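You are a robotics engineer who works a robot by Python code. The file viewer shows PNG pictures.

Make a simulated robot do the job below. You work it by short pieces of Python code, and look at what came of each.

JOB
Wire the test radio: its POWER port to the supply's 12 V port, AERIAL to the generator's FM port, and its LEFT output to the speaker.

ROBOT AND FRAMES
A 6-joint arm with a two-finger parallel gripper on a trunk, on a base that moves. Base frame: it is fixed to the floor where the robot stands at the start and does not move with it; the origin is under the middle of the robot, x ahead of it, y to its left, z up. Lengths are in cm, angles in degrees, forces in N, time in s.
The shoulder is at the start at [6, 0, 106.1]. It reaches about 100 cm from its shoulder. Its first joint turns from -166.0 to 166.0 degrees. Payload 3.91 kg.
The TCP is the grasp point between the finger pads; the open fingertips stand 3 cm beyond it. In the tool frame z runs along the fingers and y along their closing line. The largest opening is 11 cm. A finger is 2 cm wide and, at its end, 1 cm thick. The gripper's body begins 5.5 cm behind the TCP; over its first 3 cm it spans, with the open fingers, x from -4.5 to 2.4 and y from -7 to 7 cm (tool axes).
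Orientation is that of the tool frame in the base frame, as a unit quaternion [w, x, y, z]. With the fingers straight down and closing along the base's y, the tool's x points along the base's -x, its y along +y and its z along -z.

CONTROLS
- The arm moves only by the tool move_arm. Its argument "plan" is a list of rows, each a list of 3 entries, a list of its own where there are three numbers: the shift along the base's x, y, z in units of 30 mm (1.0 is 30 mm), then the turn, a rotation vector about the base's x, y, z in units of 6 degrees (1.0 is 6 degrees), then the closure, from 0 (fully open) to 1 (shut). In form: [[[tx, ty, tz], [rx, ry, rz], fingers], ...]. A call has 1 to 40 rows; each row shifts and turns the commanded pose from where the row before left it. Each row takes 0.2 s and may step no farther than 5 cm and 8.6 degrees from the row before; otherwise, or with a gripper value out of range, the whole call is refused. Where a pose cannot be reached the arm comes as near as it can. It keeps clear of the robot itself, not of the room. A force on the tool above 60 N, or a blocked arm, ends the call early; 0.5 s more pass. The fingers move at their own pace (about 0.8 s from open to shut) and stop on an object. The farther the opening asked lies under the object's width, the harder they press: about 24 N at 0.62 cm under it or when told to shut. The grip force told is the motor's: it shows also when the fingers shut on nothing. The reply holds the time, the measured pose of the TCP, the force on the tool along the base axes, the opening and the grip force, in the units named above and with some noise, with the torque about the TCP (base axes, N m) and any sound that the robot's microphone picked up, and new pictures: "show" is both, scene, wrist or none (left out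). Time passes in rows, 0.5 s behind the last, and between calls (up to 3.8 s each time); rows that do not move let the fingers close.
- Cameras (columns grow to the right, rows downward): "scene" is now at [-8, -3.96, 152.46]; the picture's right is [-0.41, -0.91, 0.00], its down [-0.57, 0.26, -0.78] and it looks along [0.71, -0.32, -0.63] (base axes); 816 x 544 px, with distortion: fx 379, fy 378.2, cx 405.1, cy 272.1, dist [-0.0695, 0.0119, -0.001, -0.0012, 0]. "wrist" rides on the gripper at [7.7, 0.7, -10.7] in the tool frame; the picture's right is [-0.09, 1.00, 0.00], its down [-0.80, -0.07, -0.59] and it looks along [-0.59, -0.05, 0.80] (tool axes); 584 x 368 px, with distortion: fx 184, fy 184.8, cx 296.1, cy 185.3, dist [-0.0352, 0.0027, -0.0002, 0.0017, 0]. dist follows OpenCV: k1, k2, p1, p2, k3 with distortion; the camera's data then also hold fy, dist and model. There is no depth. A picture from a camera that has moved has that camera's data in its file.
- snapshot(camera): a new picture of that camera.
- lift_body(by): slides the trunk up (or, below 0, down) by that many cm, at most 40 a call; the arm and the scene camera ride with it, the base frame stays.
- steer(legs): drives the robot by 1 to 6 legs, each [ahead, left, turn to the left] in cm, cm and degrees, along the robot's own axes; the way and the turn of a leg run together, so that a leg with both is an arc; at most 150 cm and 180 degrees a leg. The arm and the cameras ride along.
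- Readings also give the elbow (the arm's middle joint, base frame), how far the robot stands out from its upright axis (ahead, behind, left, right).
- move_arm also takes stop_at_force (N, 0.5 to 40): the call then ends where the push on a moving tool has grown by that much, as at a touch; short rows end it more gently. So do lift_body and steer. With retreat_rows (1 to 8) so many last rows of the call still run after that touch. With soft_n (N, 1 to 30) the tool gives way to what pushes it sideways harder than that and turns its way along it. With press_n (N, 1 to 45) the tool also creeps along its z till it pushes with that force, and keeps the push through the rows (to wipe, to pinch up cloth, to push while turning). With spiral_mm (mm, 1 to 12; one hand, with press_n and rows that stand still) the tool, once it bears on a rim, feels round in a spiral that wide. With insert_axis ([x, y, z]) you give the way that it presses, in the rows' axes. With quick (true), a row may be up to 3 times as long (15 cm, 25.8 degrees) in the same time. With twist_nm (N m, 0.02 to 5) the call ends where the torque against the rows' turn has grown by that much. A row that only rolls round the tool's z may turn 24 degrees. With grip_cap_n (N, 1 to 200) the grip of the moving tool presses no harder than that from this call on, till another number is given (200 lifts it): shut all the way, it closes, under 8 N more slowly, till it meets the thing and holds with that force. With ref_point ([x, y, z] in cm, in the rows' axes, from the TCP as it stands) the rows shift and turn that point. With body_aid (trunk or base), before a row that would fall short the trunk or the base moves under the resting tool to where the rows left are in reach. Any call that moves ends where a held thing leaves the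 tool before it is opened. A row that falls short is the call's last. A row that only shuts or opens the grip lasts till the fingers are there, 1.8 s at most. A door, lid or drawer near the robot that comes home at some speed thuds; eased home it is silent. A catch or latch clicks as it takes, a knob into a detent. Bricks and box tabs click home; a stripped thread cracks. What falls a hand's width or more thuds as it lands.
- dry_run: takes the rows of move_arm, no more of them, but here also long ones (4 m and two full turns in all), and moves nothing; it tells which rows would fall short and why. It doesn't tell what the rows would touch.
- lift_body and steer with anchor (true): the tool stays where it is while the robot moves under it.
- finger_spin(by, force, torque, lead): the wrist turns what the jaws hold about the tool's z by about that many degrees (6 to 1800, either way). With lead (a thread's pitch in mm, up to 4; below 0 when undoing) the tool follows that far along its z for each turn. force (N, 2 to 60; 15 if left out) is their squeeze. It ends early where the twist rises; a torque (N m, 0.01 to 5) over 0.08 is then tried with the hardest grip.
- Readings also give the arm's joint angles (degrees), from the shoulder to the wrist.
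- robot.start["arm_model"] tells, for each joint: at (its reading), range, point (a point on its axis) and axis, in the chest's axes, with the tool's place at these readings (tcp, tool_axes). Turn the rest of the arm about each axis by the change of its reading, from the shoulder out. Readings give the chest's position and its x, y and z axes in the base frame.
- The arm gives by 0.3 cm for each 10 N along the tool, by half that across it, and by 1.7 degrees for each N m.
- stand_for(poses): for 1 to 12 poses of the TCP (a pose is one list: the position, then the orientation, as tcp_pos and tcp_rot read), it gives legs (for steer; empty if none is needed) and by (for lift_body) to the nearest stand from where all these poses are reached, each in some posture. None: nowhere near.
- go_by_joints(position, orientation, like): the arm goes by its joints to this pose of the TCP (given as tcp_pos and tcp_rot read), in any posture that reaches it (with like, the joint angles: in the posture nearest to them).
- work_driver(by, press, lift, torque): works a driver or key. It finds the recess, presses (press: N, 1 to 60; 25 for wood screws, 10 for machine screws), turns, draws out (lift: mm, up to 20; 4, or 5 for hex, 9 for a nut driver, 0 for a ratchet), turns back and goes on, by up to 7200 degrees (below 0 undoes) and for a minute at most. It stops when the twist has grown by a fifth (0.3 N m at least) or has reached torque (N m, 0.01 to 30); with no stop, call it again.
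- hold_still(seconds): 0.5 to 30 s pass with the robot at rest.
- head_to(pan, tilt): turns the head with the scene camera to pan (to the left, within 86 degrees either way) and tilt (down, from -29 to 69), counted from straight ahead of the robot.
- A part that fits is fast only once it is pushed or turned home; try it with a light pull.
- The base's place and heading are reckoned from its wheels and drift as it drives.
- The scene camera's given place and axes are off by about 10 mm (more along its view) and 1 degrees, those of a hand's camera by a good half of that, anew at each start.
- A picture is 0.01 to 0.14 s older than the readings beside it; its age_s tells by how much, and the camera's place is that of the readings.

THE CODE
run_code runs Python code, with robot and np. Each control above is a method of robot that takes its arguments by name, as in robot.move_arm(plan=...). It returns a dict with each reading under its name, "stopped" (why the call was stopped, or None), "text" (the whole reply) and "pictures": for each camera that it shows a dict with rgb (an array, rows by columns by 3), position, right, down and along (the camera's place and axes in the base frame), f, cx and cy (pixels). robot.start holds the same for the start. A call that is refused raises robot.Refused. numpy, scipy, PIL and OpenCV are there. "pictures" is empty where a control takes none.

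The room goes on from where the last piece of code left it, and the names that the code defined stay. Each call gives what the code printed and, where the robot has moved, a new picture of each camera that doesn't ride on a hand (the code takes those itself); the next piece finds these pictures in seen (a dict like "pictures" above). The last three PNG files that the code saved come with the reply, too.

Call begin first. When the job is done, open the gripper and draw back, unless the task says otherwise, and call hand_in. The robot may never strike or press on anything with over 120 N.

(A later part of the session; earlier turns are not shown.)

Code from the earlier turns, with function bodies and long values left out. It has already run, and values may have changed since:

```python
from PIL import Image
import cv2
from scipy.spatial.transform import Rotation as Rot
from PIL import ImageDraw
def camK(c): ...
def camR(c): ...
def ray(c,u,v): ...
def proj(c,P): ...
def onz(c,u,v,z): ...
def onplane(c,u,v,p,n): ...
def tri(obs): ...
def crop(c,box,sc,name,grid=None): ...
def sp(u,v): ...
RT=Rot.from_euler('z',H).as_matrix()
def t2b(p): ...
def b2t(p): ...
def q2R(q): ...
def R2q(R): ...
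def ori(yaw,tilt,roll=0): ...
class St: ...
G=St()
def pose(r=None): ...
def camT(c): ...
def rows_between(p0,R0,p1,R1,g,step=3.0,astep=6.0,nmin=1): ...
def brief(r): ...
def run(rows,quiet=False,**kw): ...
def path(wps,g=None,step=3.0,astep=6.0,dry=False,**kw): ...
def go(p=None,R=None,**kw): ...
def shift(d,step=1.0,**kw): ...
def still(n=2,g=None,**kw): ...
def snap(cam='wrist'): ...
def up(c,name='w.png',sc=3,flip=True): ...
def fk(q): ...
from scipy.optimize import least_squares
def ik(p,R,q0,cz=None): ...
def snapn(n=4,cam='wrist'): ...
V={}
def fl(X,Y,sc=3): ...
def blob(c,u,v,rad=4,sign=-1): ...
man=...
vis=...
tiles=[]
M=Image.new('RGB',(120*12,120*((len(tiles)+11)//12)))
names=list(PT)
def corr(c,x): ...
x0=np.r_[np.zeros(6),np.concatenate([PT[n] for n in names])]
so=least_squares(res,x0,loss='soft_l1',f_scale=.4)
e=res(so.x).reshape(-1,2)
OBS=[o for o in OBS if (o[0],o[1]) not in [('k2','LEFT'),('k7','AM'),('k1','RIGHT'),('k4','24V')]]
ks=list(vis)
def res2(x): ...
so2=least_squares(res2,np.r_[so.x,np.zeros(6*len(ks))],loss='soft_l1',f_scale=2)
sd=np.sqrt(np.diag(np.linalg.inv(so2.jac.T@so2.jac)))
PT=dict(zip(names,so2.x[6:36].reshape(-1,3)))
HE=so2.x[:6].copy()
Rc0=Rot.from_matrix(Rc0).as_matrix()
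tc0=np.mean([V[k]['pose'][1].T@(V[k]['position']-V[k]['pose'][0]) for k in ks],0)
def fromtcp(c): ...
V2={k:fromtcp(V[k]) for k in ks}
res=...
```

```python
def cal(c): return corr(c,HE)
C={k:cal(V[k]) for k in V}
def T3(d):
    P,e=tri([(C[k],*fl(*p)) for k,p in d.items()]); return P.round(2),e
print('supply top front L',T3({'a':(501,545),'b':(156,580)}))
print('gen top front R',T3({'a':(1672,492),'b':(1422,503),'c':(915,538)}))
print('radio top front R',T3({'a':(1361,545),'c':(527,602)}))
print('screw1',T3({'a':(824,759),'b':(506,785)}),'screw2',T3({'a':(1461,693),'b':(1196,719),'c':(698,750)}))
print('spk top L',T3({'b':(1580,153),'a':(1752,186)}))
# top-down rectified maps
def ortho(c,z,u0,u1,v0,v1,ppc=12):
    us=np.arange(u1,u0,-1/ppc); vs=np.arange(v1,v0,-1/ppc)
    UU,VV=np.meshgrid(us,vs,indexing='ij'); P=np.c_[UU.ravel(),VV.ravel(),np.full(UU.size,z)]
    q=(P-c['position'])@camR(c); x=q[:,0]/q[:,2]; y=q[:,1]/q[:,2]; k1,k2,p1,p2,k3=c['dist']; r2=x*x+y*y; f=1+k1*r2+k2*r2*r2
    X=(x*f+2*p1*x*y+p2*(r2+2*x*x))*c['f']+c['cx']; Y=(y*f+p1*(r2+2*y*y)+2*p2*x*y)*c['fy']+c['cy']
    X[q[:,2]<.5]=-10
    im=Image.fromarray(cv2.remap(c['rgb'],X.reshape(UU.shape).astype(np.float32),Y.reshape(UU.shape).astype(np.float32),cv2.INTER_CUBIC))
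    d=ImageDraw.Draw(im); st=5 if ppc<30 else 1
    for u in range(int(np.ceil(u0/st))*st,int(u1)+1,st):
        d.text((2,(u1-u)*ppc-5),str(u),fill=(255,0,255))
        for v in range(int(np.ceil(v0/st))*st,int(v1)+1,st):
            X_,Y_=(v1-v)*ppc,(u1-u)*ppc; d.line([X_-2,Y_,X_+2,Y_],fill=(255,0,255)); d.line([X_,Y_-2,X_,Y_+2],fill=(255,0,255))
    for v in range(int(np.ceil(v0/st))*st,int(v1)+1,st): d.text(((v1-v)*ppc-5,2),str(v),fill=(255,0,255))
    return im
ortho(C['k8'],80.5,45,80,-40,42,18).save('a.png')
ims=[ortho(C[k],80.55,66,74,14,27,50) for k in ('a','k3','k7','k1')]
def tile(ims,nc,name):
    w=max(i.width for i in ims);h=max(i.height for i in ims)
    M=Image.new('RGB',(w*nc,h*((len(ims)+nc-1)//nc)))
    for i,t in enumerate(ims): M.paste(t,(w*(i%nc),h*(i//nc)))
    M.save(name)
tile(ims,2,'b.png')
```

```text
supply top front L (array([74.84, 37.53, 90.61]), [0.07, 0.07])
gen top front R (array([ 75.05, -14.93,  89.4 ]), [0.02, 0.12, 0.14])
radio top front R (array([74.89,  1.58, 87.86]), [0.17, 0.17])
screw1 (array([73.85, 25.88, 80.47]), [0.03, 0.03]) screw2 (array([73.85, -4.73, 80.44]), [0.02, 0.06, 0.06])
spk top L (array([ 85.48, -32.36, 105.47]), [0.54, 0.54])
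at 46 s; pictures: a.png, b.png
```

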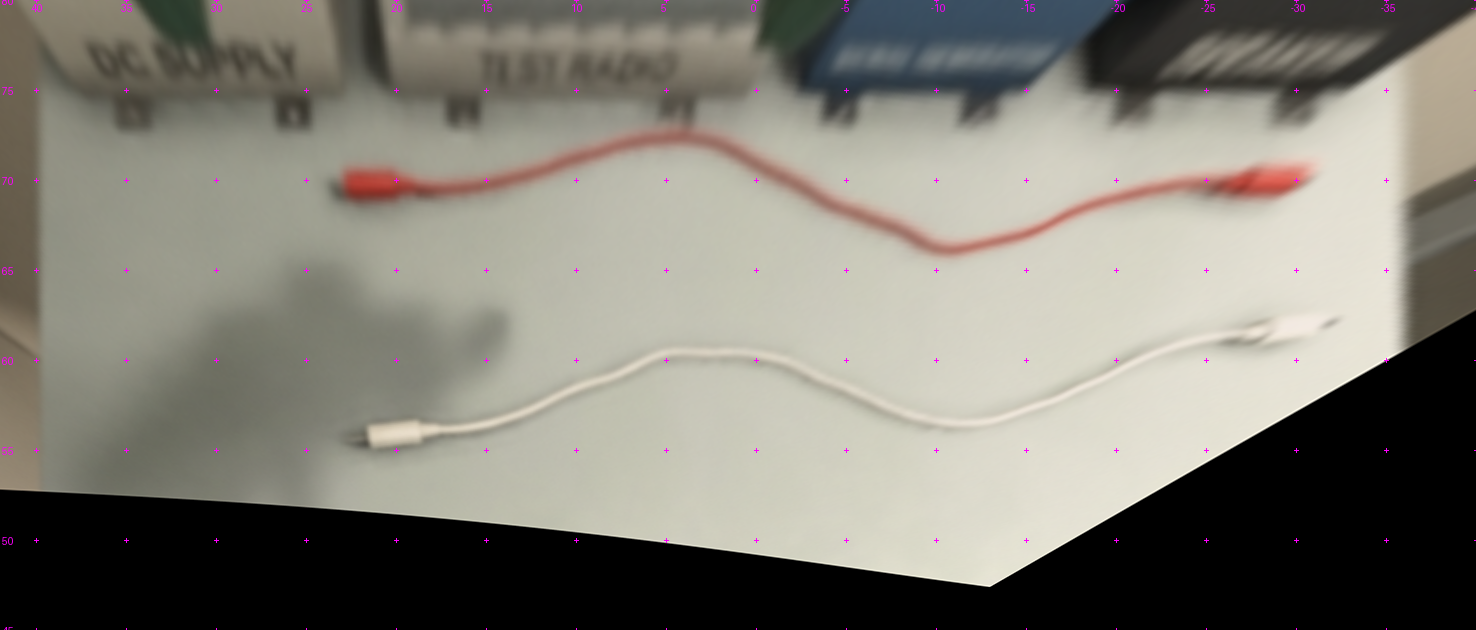

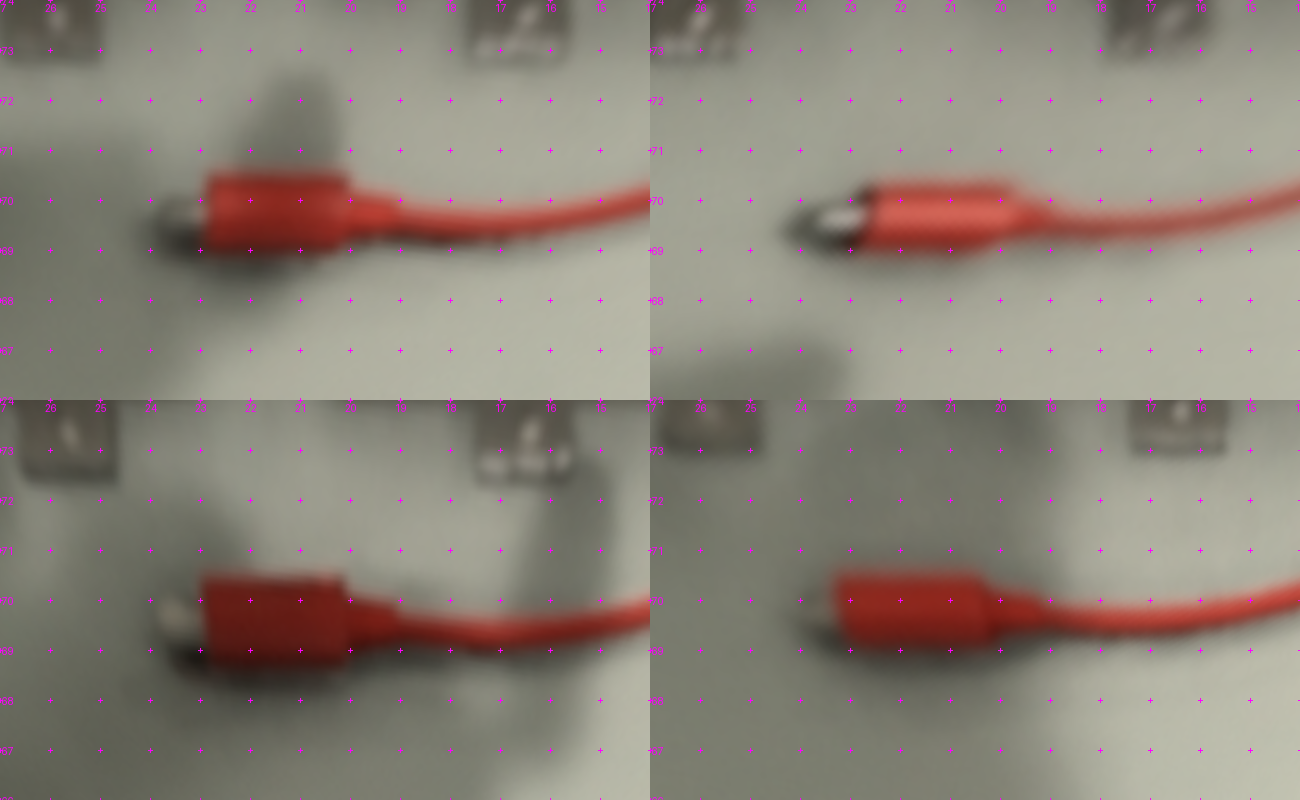

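```python
def tcp_for(pt,target,R): return np.array(target,float)-R@np.array(pt,float)
def at(pt):
    p,R=pose(); return p+R@np.array(pt,float)
CORN=np.array([1,0,3.])
def brief(r):
    p,R=pose(r)
    z=R[:,2]; tilt=np.degrees(np.arccos(-z[2])); yaw=np.degrees(np.arctan2(-R[0,1],R[1,1]))
    print('t',r['t'],'tcp',p.round(2),'corner',(p+R@CORN).round(2),'yaw %.1f tilt %.1f roll %.1f'%(yaw,tilt,np.degrees(np.arcsin(R[2,1]))),'F',(RT.T@np.array(r['contact_force'])).round(1),'M',(RT.T@np.array(r['wrist_torque'])).round(2),'w',r['gripper_width'],'ff',r['finger_force'],'stop',r['stopped'])
    known=('t:','tcp_','contact_force','wrist_torque','gripper_width','finger_force','joint angles','elbow','trunk travel','robot x','stands out','chest','head pan','joints allow')
    for l in r['text'].split('\n'):
        if l.startswith('mean force'): print('   mean F',(RT.T@np.array(r['mean force'])).round(2))
        elif not l.startswith(known): print('   >>',l)
R=ori(0,20)
go(tcp_for(CORN,[65,27,88],R),R,g=1.0)
go(tcp_for(CORN,[65,27,82],R),R)
c=cal(snapn(3))
# camera in the tool frame
ct=corr({**V['a'],'position':tc0,'right':Rc0[:,0],'down':Rc0[:,1],'along':Rc0[:,2]},HE)
def show(c,box,sc,name,segs=(),cam=None,pts=()):
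    # flipped crop with 3D overlays
    x0,y0,x1,y1=box; im=crop(c,box,sc,None); d=ImageDraw.Draw(im); cam=cam or c
    f=lambda P:[((u-x0+.5)*sc,(v-y0+.5)*sc) for u,v in np.atleast_2d(proj(cam,P))]
    for sgm in segs: d.line(f(np.array(sgm)),fill=(255,255,0),width=1)
    for P in pts:
        (X,Y),=f(P); d.line([X-5,Y,X+5,Y],fill=(0,255,255)); d.line([X,Y-5,X,Y+5],fill=(0,255,255))
    im=im.rotate(180)
    if name: im.save(name)
    return im
def fsegs(w):
    o=[]
    for sg in(1,-1):
        a,b=sg*w/2,sg*(w/2+1)
        o+=[[(1,a,-1),(1,a,3),(1,b,3),(1,b,-1)],[(1,a,3),(-1,a,3),(-1,a,-1)]]
    return o
show(c,(240,120,350,230),10,'a.png',fsegs(0),ct)
show(V['k7'],(190,120,400,230),7,'b.png',fsegs(11),ct)
```

```text
t 48.7 tcp [64.97 27.23 91.38] corner [65.06 27.23 88.22] yaw -0.3 tilt 20.2 roll -0.1 F [ 0.5 -0.8  0.6] M [-0.04 -0.01  0.01] w 0.04 ff 18.5 stop None
t 49.9 tcp [65.12 26.87 85.02] corner [65.19 26.87 81.86] yaw 0.1 tilt 19.7 roll -0.1 F [ 0.3 -0.3 -0.7] M [-0.02 -0.01 -0.01] w 0.04 ff 18.9 stop None
at 50 s; pictures: scene, a.png, b.png
```

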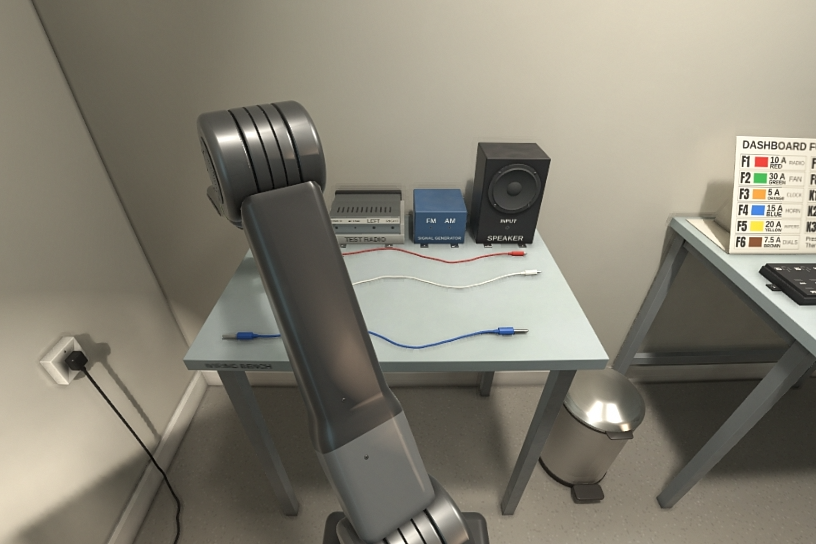

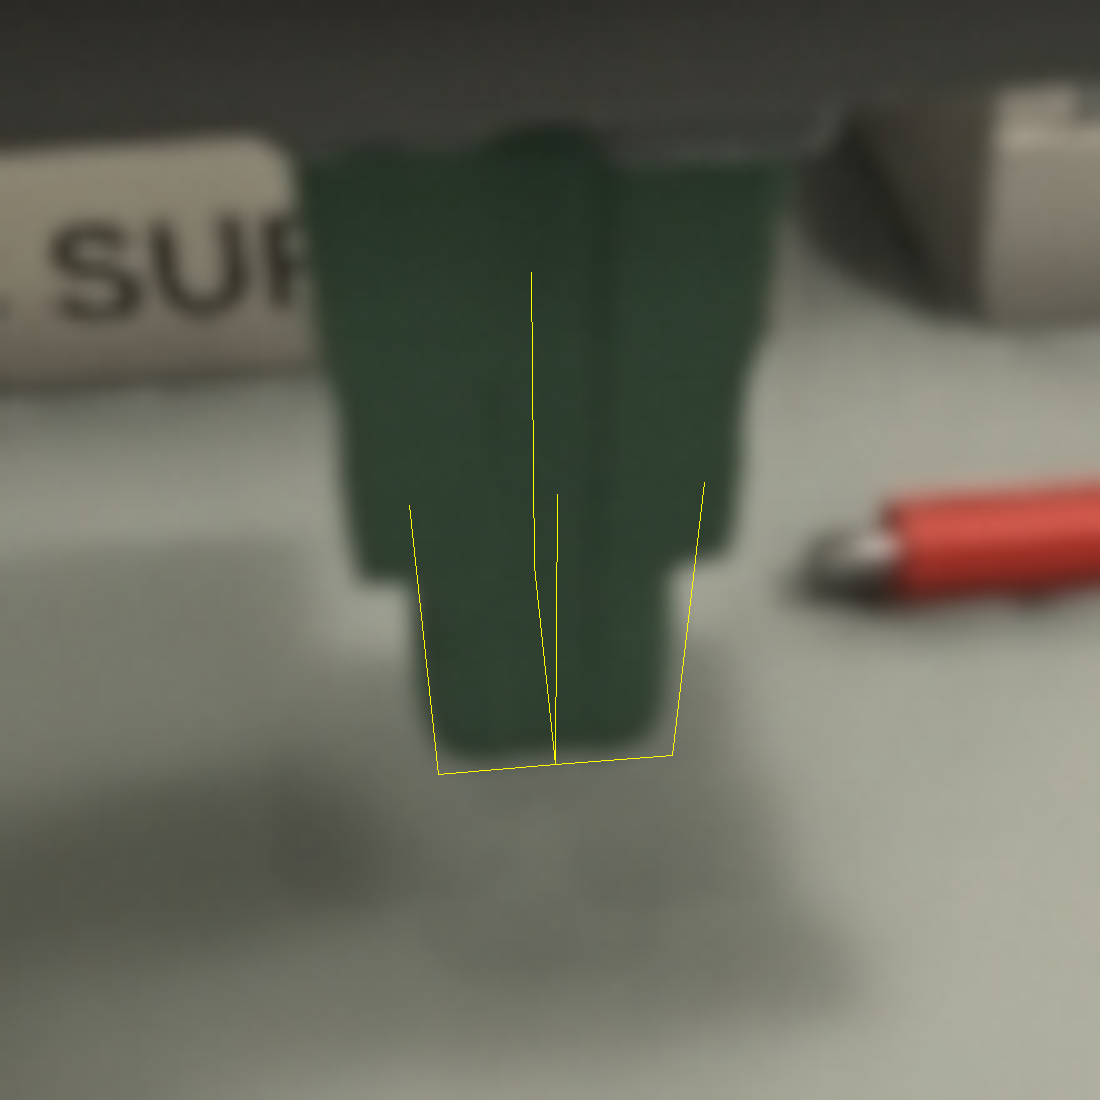

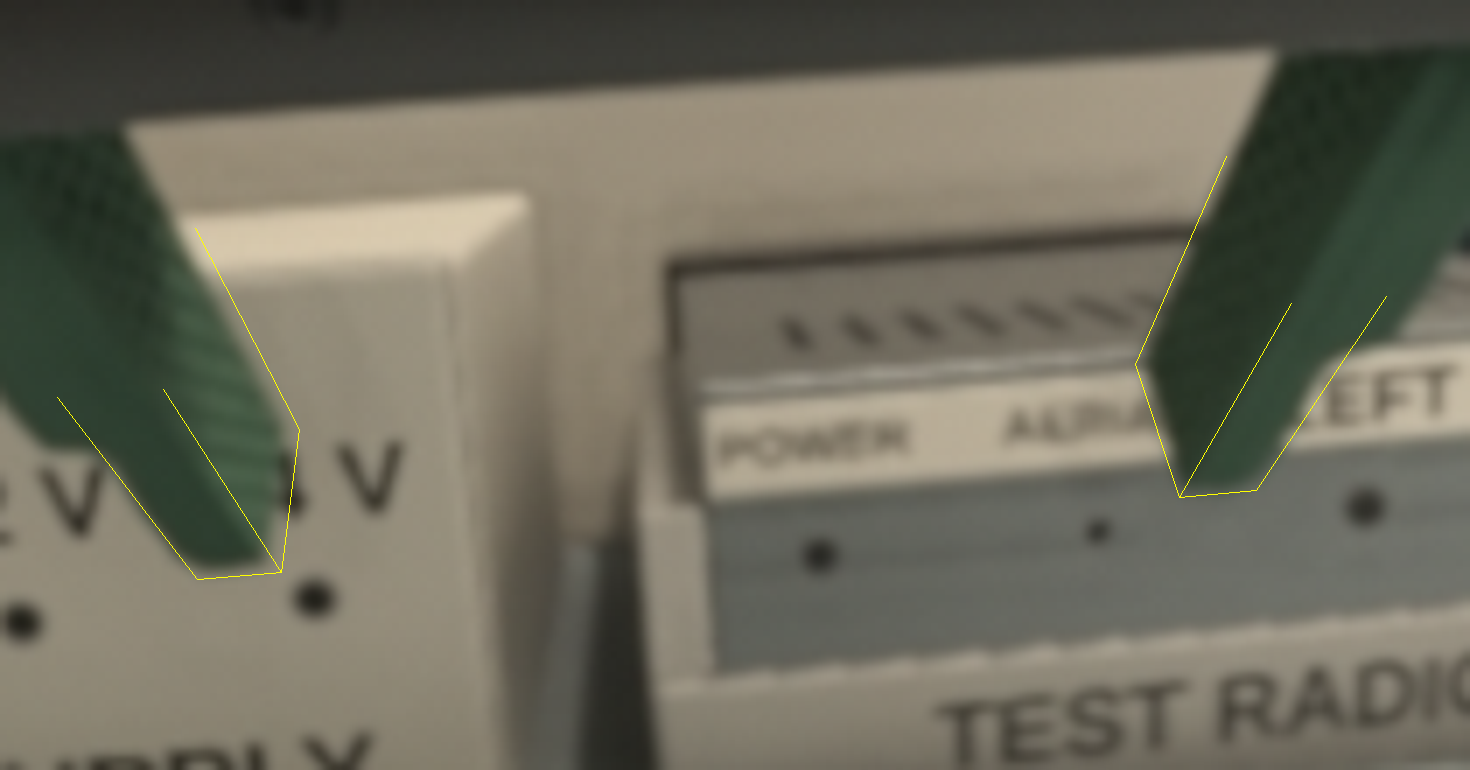

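```python
r=shift([0,0,-2.5],step=0.1,stop_at_force=3)
r=still(3)
r=shift([0,0,2],step=1)
```

```text
t 55.3 tcp [65.06 26.56 83.15] corner [65.13 26.56 79.99] yaw 0.1 tilt 19.7 roll -0.1 F [-0.7 -0.5  0.5] M [ 0.03 -0.01  0.03] w 0.04 ff 18.5 stop stopped in row 22: the force on the tool changed by as much as was asked; the commanded pose now lies on the row's line, as far along as the tool got
   >> stopped in row 22: the force on the tool changed by as much as was asked; the commanded pose now lies on the row's line, as far along as the tool got
t 56.0 tcp [65.06 26.56 83.15] corner [65.13 26.56 79.99] yaw 0.1 tilt 19.7 roll -0.1 F [-1.3 -0.5 -0.1] M [ 0.01 -0.02 -0.01] w 0.04 ff 19.3 stop None
   mean F [ 0.03 -0.38  0.65]
t 56.8 tcp [65.06 26.79 85.09] corner [65.13 26.78 81.93] yaw 0.1 tilt 19.7 roll -0.1 F [-0.  -0.1  0.2] M [0.01 0.03 0.  ] w 0.04 ff 18.9 stop None
at 57 s; pictures: scene
```

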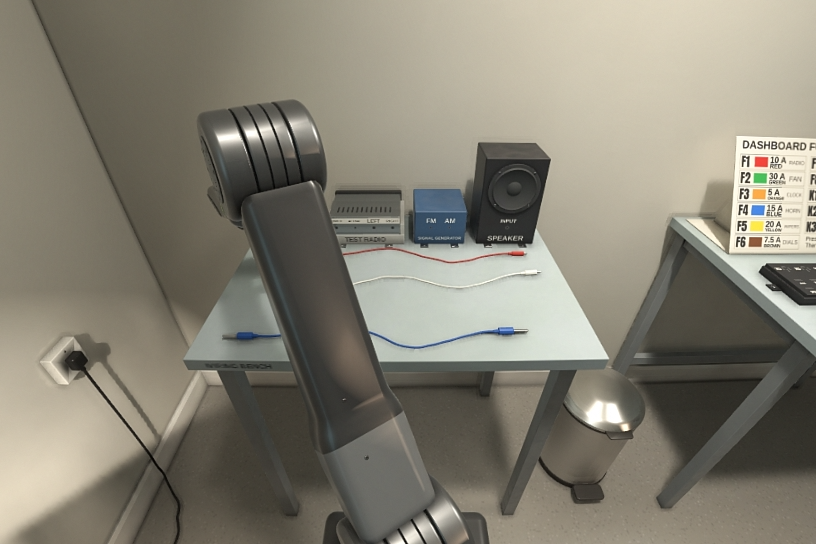

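```python
G.cp,G.cR=pose()
def run(rows,quiet=False,**kw):
    while rows:
        part=rows[:40]
        r=robot.move_arm(plan=part,**kw); rows=rows[40:]; G.last=r
        p,R=pose(r)
        special=r['stopped'] or any(k in kw for k in('press_n','soft_n')) or 'out of reach' in r['text']
        if special: G.cp,G.cR=p,R
        else:
            moved=0
            for t,w,g in part:
                G.cp=G.cp+RT.T@np.array(t)*3; G.cR=Rot.from_rotvec(RT.T@np.array(w)*6,degrees=True).as_matrix()@G.cR
                moved+=np.linalg.norm(t)*3+np.linalg.norm(w)*1.5
            if moved>1:
                G.cp=G.cp+.25*(p-G.cp); G.cR=Rot.from_rotvec(.25*Rot.from_matrix(R@G.cR.T).as_rotvec()).as_matrix()@G.cR
        if not quiet or r['stopped'] or 'out of reach' in r['text']: brief(r)
        if r['stopped']: break
    return r
def path(wps,g=None,step=3.0,astep=6.0,dry=False,**kw):
    if g is not None and not dry: G.grip=g
    p0,R0=G.cp,G.cR; rows=[]
    for p,R in wps:
        p=p0 if p is None else np.array(p,float); R=R0 if R is None else R
        rows+=rows_between(p0,R0,p,R,G.grip,step,astep); p0,R0=p,R
    if dry: 
        d=robot.dry_run(plan=rows[:40]); print(d['text']); return d
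    return run(rows,**kw)
def cpath(wps,pt=CORN,**kw): return path([(tcp_for(pt,p,R),R) for p,R in wps],**kw)
def gw(w): return float(np.clip(1-w/11,0,1))
R=ori(0,22)
cpath([([65,27,83],R),([71.2,21.2,83],R)],step=2)
cpath([([71.2,21.2,80.25],R)],step=.5,stop_at_force=4)
c=cal(snapn(2)); a=show(c,(190,100,400,260),4,None)
cpath([([65.9,21.2,80.25],R)],step=.4,stop_at_force=5)
cpath([([66.8,21.2,80.6],R),([66.8,21.2,88],R)],step=1.5)
c=cal(snapn(2)); b=show(c,(190,60,400,220),4,None)
tile([a,b],2,'a.png'); ortho(c,80.53,58,76,5,35,40).save('b.png')
```

```text
t 58.4 tcp [70.86 21.1  86.3 ] corner [71.07 21.12 83.14] yaw 0.1 tilt 22.2 roll 0.4 F [ 0.5 -0.4 -0.6] M [ 0.04 -0.04  0.02] w 0.04 ff 18.8 stop None
t 60.0 tcp [70.95 21.07 83.5 ] corner [71.16 21.09 80.34] yaw 0.1 tilt 22.2 roll 0.4 F [ 0.2 -0.1  0.1] M [ 0.01 -0.    0.  ] w 0.04 ff 18.8 stop None
t 63.7 tcp [65.5  21.08 83.43] corner [65.71 21.07 80.27] yaw 0.1 tilt 22.2 roll -0.2 F [0.1 0.5 0. ] M [-0.02 -0.01  0.  ] w 0.04 ff 19.1 stop None
t 65.4 tcp [66.49 21.16 91.33] corner [66.69 21.17 88.17] yaw -0.1 tilt 22.0 roll 0.1 F [-0.7  0.3  0.1] M [0.   0.06 0.  ] w 0.04 ff 19.1 stop None
at 66 s; pictures: scene, a.png, b.png
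```

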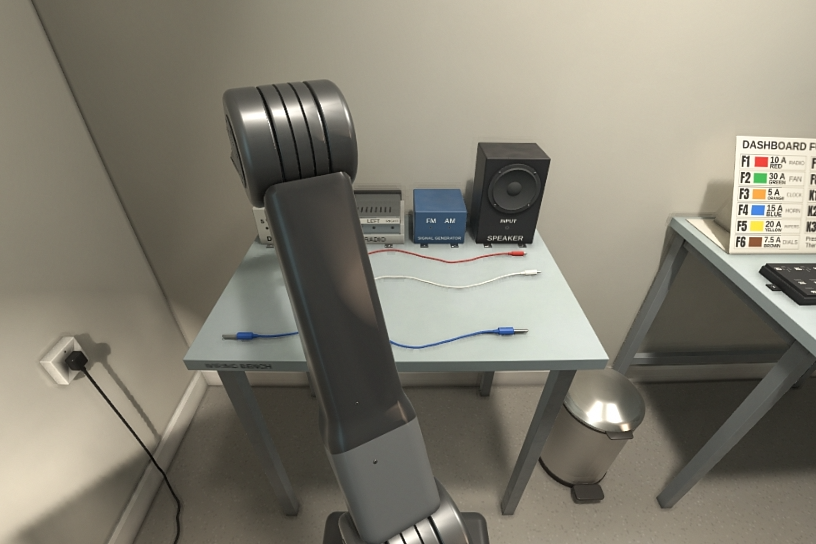

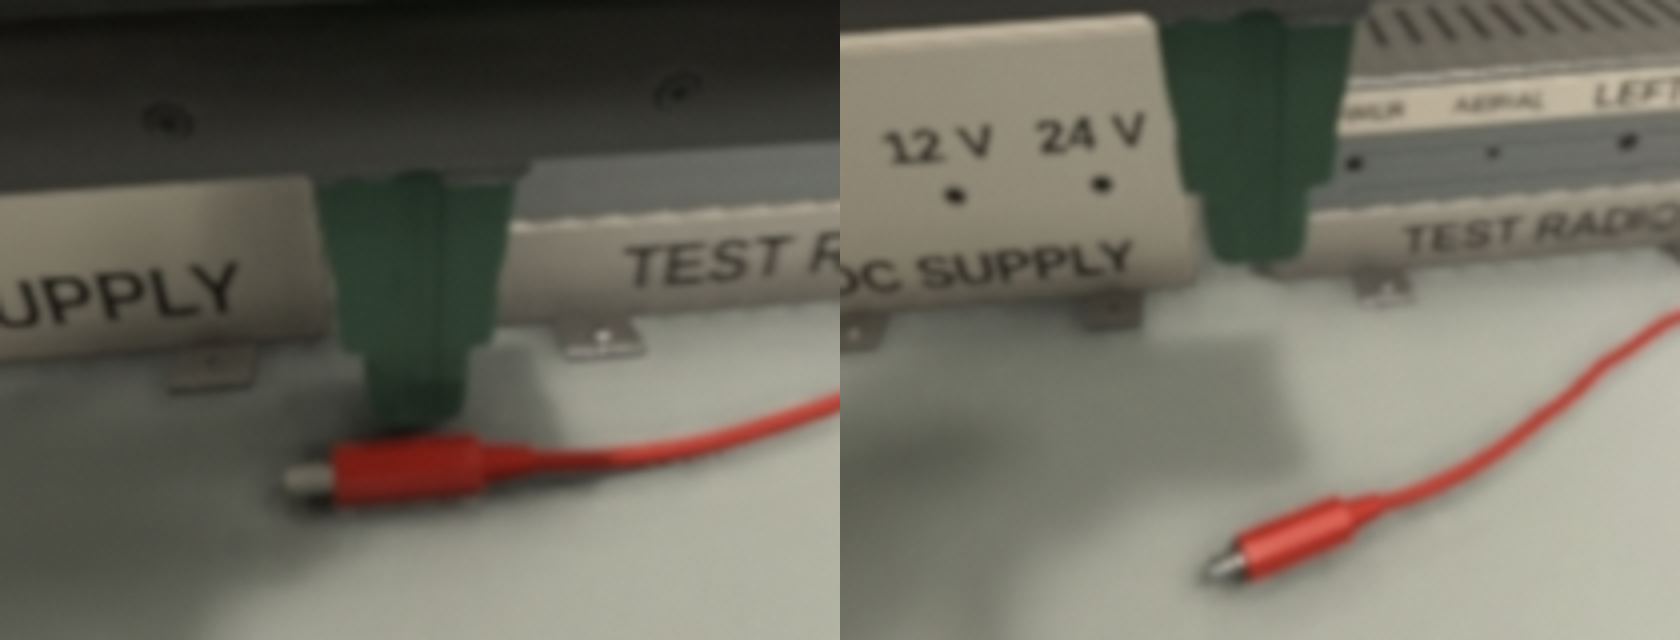

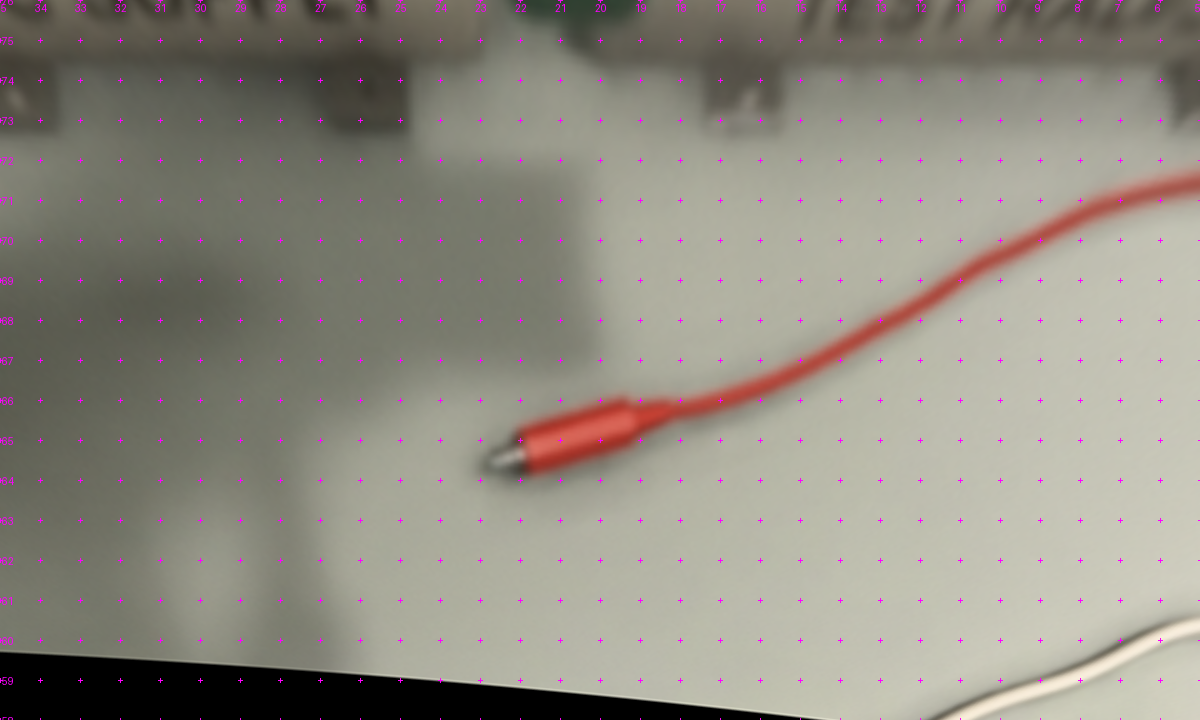

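```python
def dirv(yaw): return np.array([np.cos(np.radians(yaw)),np.sin(np.radians(yaw)),0])
front=np.array([64.7,21.85,80.0]); yaw=107
R=ori(yaw,20); tgt=front-2.3*dirv(yaw)
cpath([([63,20,93],ori(0,20)),([63,20,93],R)],g=gw(2.6),dry=True)
cpath([([63,20,93],ori(0,20)),([63,20,93],R)],g=gw(2.6))
cpath([(tgt+[0,0,8],R)],step=2)
cpath([(tgt+[0,0,3],R)],step=1,stop_at_force=5)
print(G.last['joint angles'])
c=cal(snapn(3)); a=show(c,(230,90,370,230),6,None)
tile([a,ortho(c,80.53,60,70,14,27,70)],2,'a.png')
```

```text
every row is in reach
t 70.5 tcp [62.96 19.74 96.12] corner [62.93 19.8  92.96] yaw 107.1 tilt 19.8 roll 0.3 F [-0.3 -0.1 -0.1] M [-0.01 -0.02 -0.02] w 2.59 ff 0.1 stop None
t 71.4 tcp [65.57 19.39 91.31] corner [65.53 19.45 88.15] yaw 106.9 tilt 19.8 roll 0.3 F [-0.6 -0.3  1.6] M [-0.   -0.04  0.04] w 2.59 ff 0.1 stop None
t 73.9 tcp [65.35 19.5  86.29] corner [65.32 19.57 83.13] yaw 106.8 tilt 19.8 roll 0.2 F [-0.3  0.2 -0.9] M [-0.02 -0.   -0.05] w 2.59 ff 0.1 stop None
[-17.6, 46.3, 0.0, 51.2, 20.0, 82.8, -91.9]
at 74 s; pictures: scene, a.png
```

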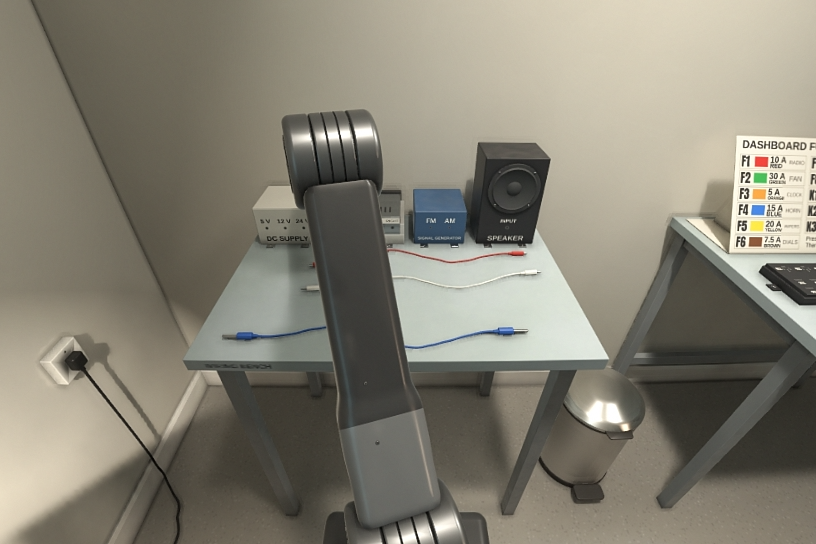

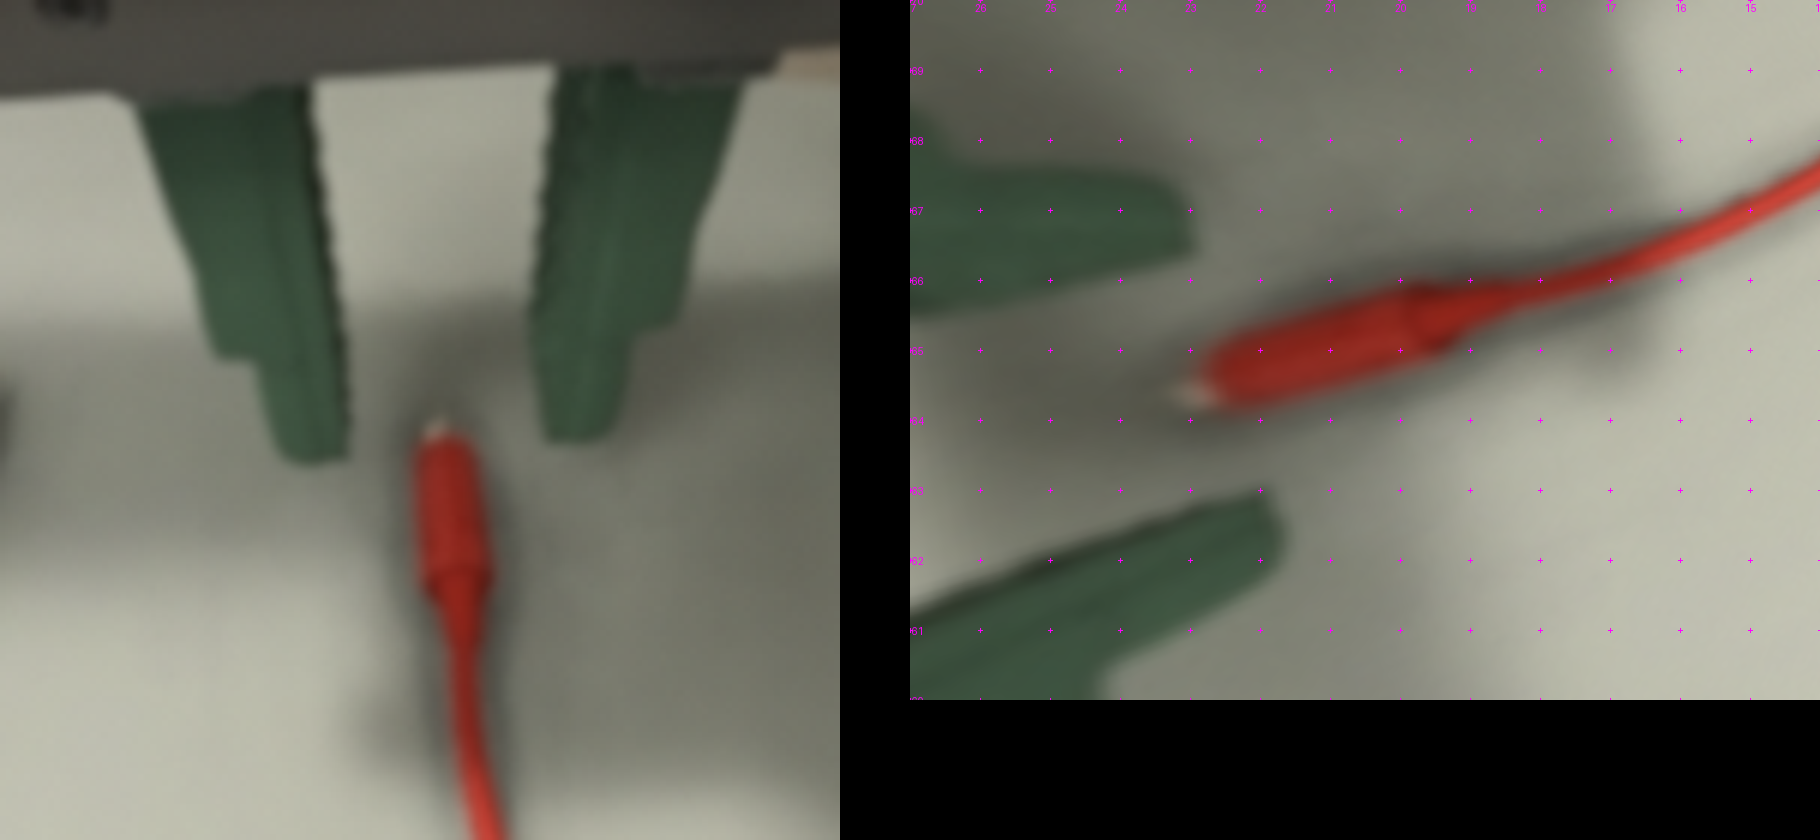

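```python
tgt=tgt+0.1*dirv(yaw)
cpath([(tgt+[0,0,.7],R)],step=.5,stop_at_force=4)
r=run(rows_between(np.zeros(3),R,np.array([0,0,-1.2]),R,G.grip,step=.08),stop_at_force=2.5)
def rel(d,step=1.0,**kw): return run(rows_between(np.zeros(3),np.eye(3),np.array(d,float),np.eye(3),G.grip,step),**kw)
rel([0,0,.06])
c0=cal(snapn(3))
still(1,g=1.0); still(3)
c=cal(snapn(3))
tile([show(c0,(250,110,350,210),8,None),show(c,(250,110,350,210),8,None)],2,'a.png')
```

```text
t 75.8 tcp [65.44 19.61 83.66] corner [65.4  19.71 80.5 ] yaw 106.7 tilt 20.4 roll 0.1 F [-0.   0.3 -0.4] M [-0.01  0.    0.01] w 2.59 ff 0.1 stop None
t 78.4 tcp [65.45 19.57 83.18] corner [65.41 19.67 80.02] yaw 106.7 tilt 20.4 roll 0.1 F [0.2 0.8 0.5] M [-0.01  0.    0.03] w 2.59 ff 0.0 stop stopped in row 11: the force on the tool changed by as much as was asked; the commanded pose now lies on the row's line, as far along as the tool got
   >> stopped in row 11: the force on the tool changed by as much as was asked; the commanded pose now lies on the row's line, as far along as the tool got
t 78.9 tcp [65.48 19.59 83.31] corner [65.45 19.69 80.15] yaw 106.7 tilt 20.4 roll 0.1 F [ 0.2 -0.6  0.7] M [ 0.   -0.03  0.04] w 2.59 ff 0.1 stop None
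t 80.7 tcp [65.46 19.6  83.32] corner [65.42 19.69 80.16] yaw 106.7 tilt 20.3 roll 0.2 F [-0.3 -0.4  0.4] M [-0.01 -0.03  0.  ] w 1.04 ff 23.9 stop None
   mean F [ 0.17  0.05 -0.11]
t 81.4 tcp [65.46 19.6  83.33] corner [65.42 19.69 80.17] yaw 106.7 tilt 20.3 roll 0.2 F [-0.2 -0.1  0.1] M [0.   0.   0.04] w 1.04 ff 23.6 stop None
   mean F [ 0.29 -0.36  0.01]
at 82 s; pictures: scene, a.png
```

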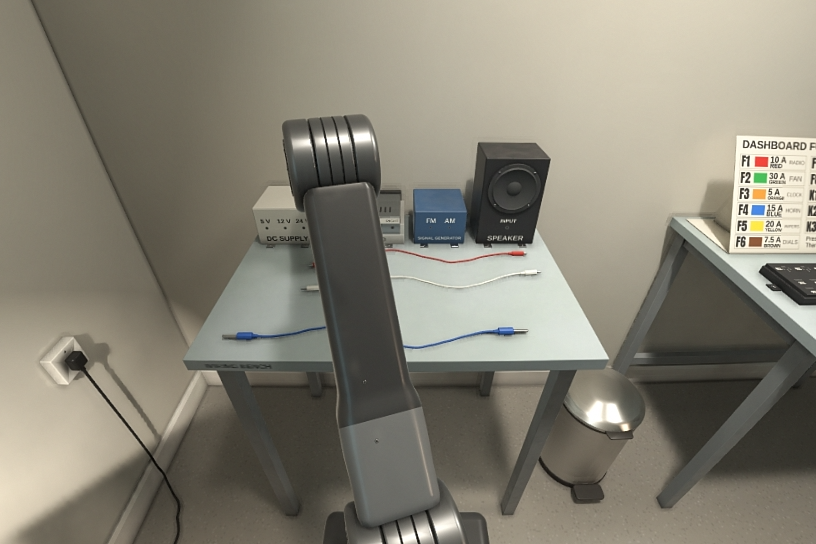

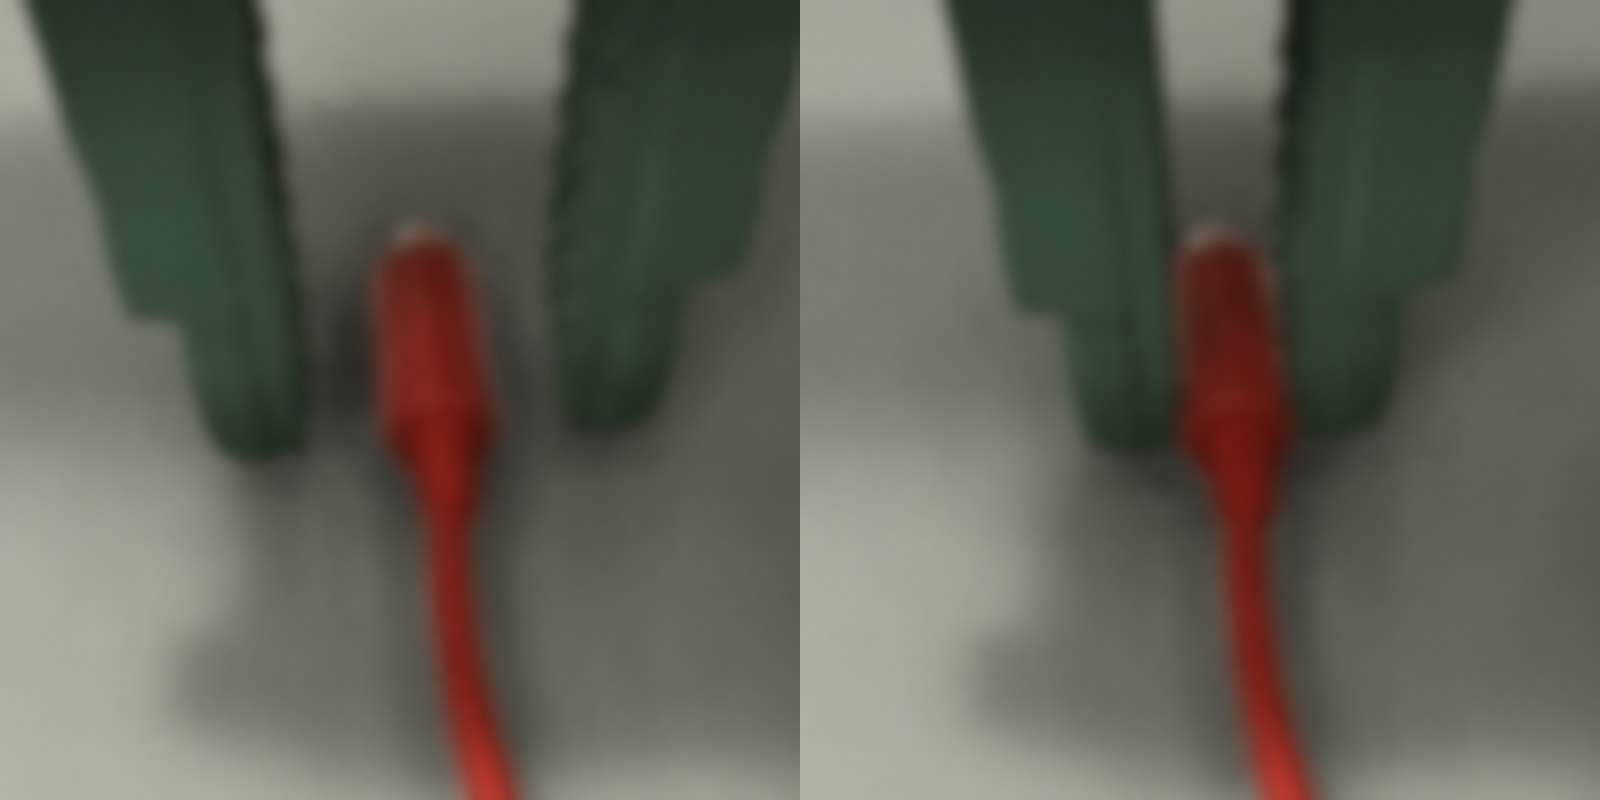

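```python
def plug_tool(s,h,tilt,y=0.):
    R=ori(0,tilt); a=R.T@np.array([1,0,0.]); upv=R.T@np.array([0,0,1.])
    return CORN+a*s+upv*h+np.array([0,y,0]),a,upv   # body front centre, axis, up
def plug_segs(F,a,upv,L,D,pl,pd):
    sv=np.cross(upv,a); th=np.linspace(0,2*np.pi,25)
    circ=lambda c,r:[c+r*(np.cos(t)*sv+np.sin(t)*upv) for t in th]
    return [circ(F,D/2),circ(F-a*L,D/2),circ(F+a*pl,pd/2),[F+sv*D/2,F-a*L+sv*D/2],[F-sv*D/2,F-a*L-sv*D/2]]
RED=(2.8,1.1,.95,.55)
cg=c
rel([0,0,4],step=.7)
c=cal(snapn(4))
F,a,upv=plug_tool(2.35,.45,20.3)
tile([show(cg,(275,130,325,190),14,None,plug_segs(F,a,upv,*RED),ct),show(c,(275,130,325,190),14,None,plug_segs(F,a,upv,*RED),ct)],2,'a.png')
```

```text
t 83.7 tcp [65.33 19.52 87.37] corner [65.29 19.62 84.21] yaw 106.7 tilt 20.3 roll 0.2 F [ 0.4 -0.2  0.5] M [ 0.01 -0.    0.  ] w 1.04 ff 24.0 stop None
at 84 s; pictures: scene, a.png
```

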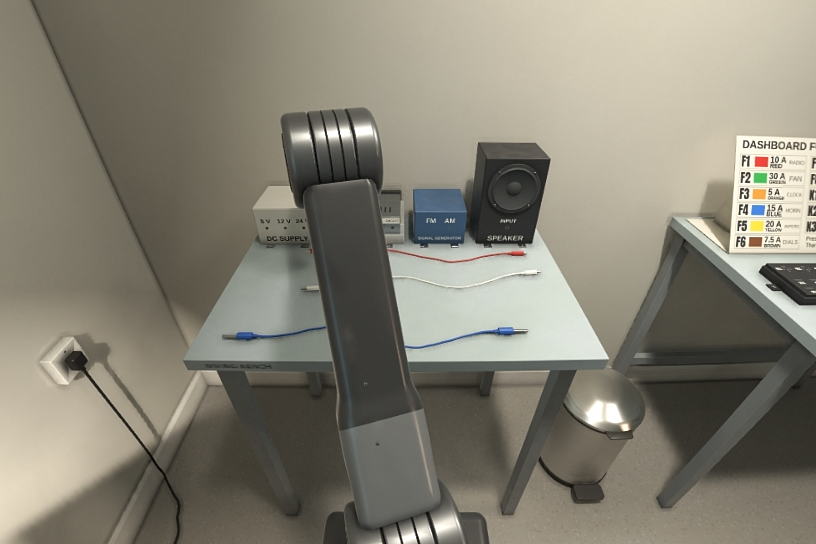

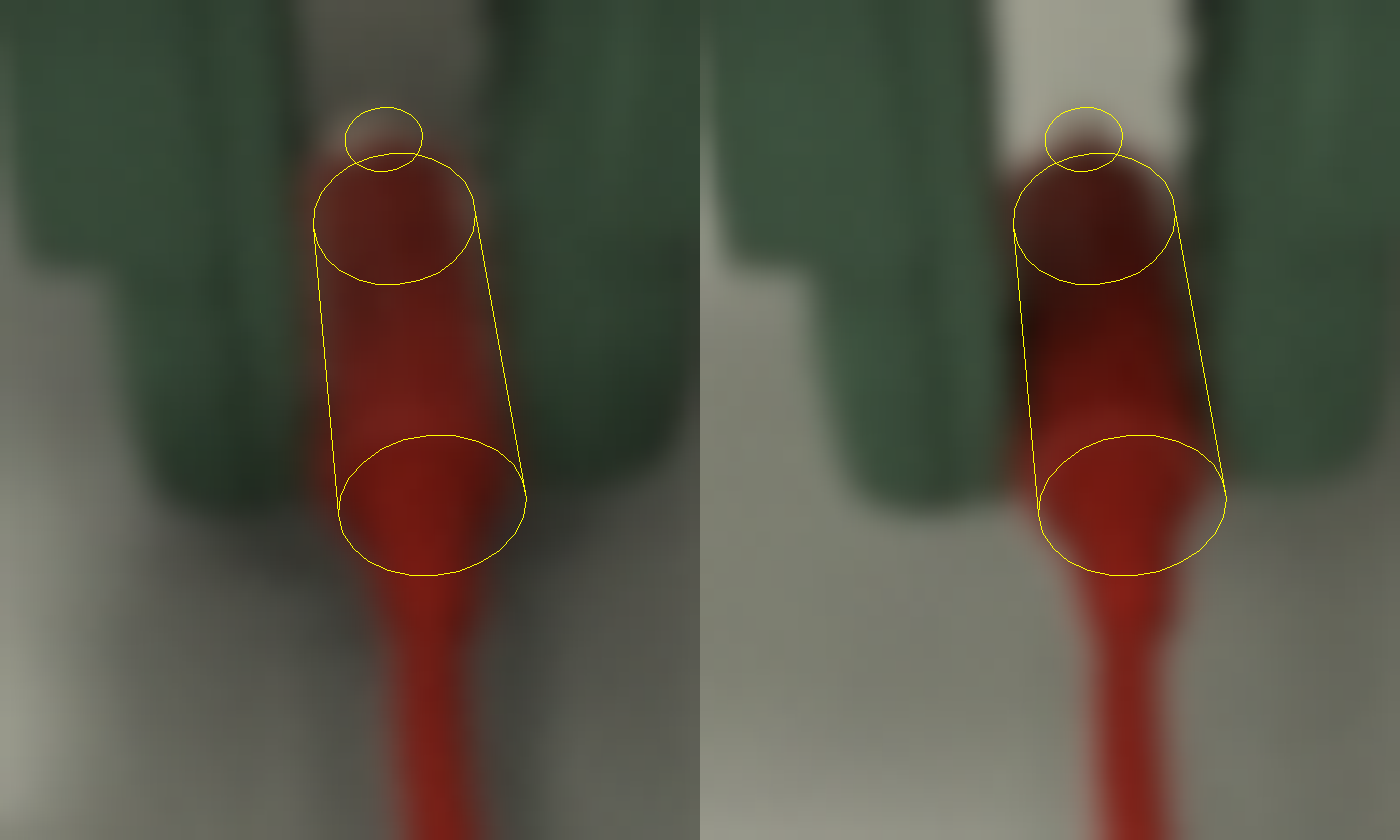

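```python
F,a,upv=plug_tool(2.45,.55,20.3,y=.1); TIP=F+a*RED[2]
cpath([([63,37.5,84.2],ori(95,20.3))],step=1.5)
cpath([([64,34,84.5],ori(45,20.3))],step=1.5,astep=5)
R=ori(0,20.3)
go(tcp_for(TIP,PT['12V']+[-4,0,0],R),R,step=1.5,astep=5)
c=cal(snapn(4))
up(c)
```

```text
t 87.2 tcp [62.94 37.52 87.4 ] corner [62.94 37.62 84.24] yaw 95.3 tilt 20.2 roll -0.2 F [0.5 0.  0.4] M [-0.   -0.01  0.04] w 1.04 ff 23.7 stop None
t 89.8 tcp [63.84 33.93 87.8 ] corner [63.91 33.98 84.64] yaw 45.2 tilt 20.0 roll -0.3 F [-0.1  0.5 -0.6] M [ 0.   -0.02  0.02] w 1.04 ff 23.6 stop None
t 92.2 tcp [67.26 30.51 87.81] corner [67.36 30.49 84.65] yaw 0.2 tilt 20.4 roll -0.4 F [-0.3 -0.9 -0.3] M [ 0.01  0.02 -0.01] w 1.05 ff 24.0 stop None
at 93 s; pictures: scene, w.png
```

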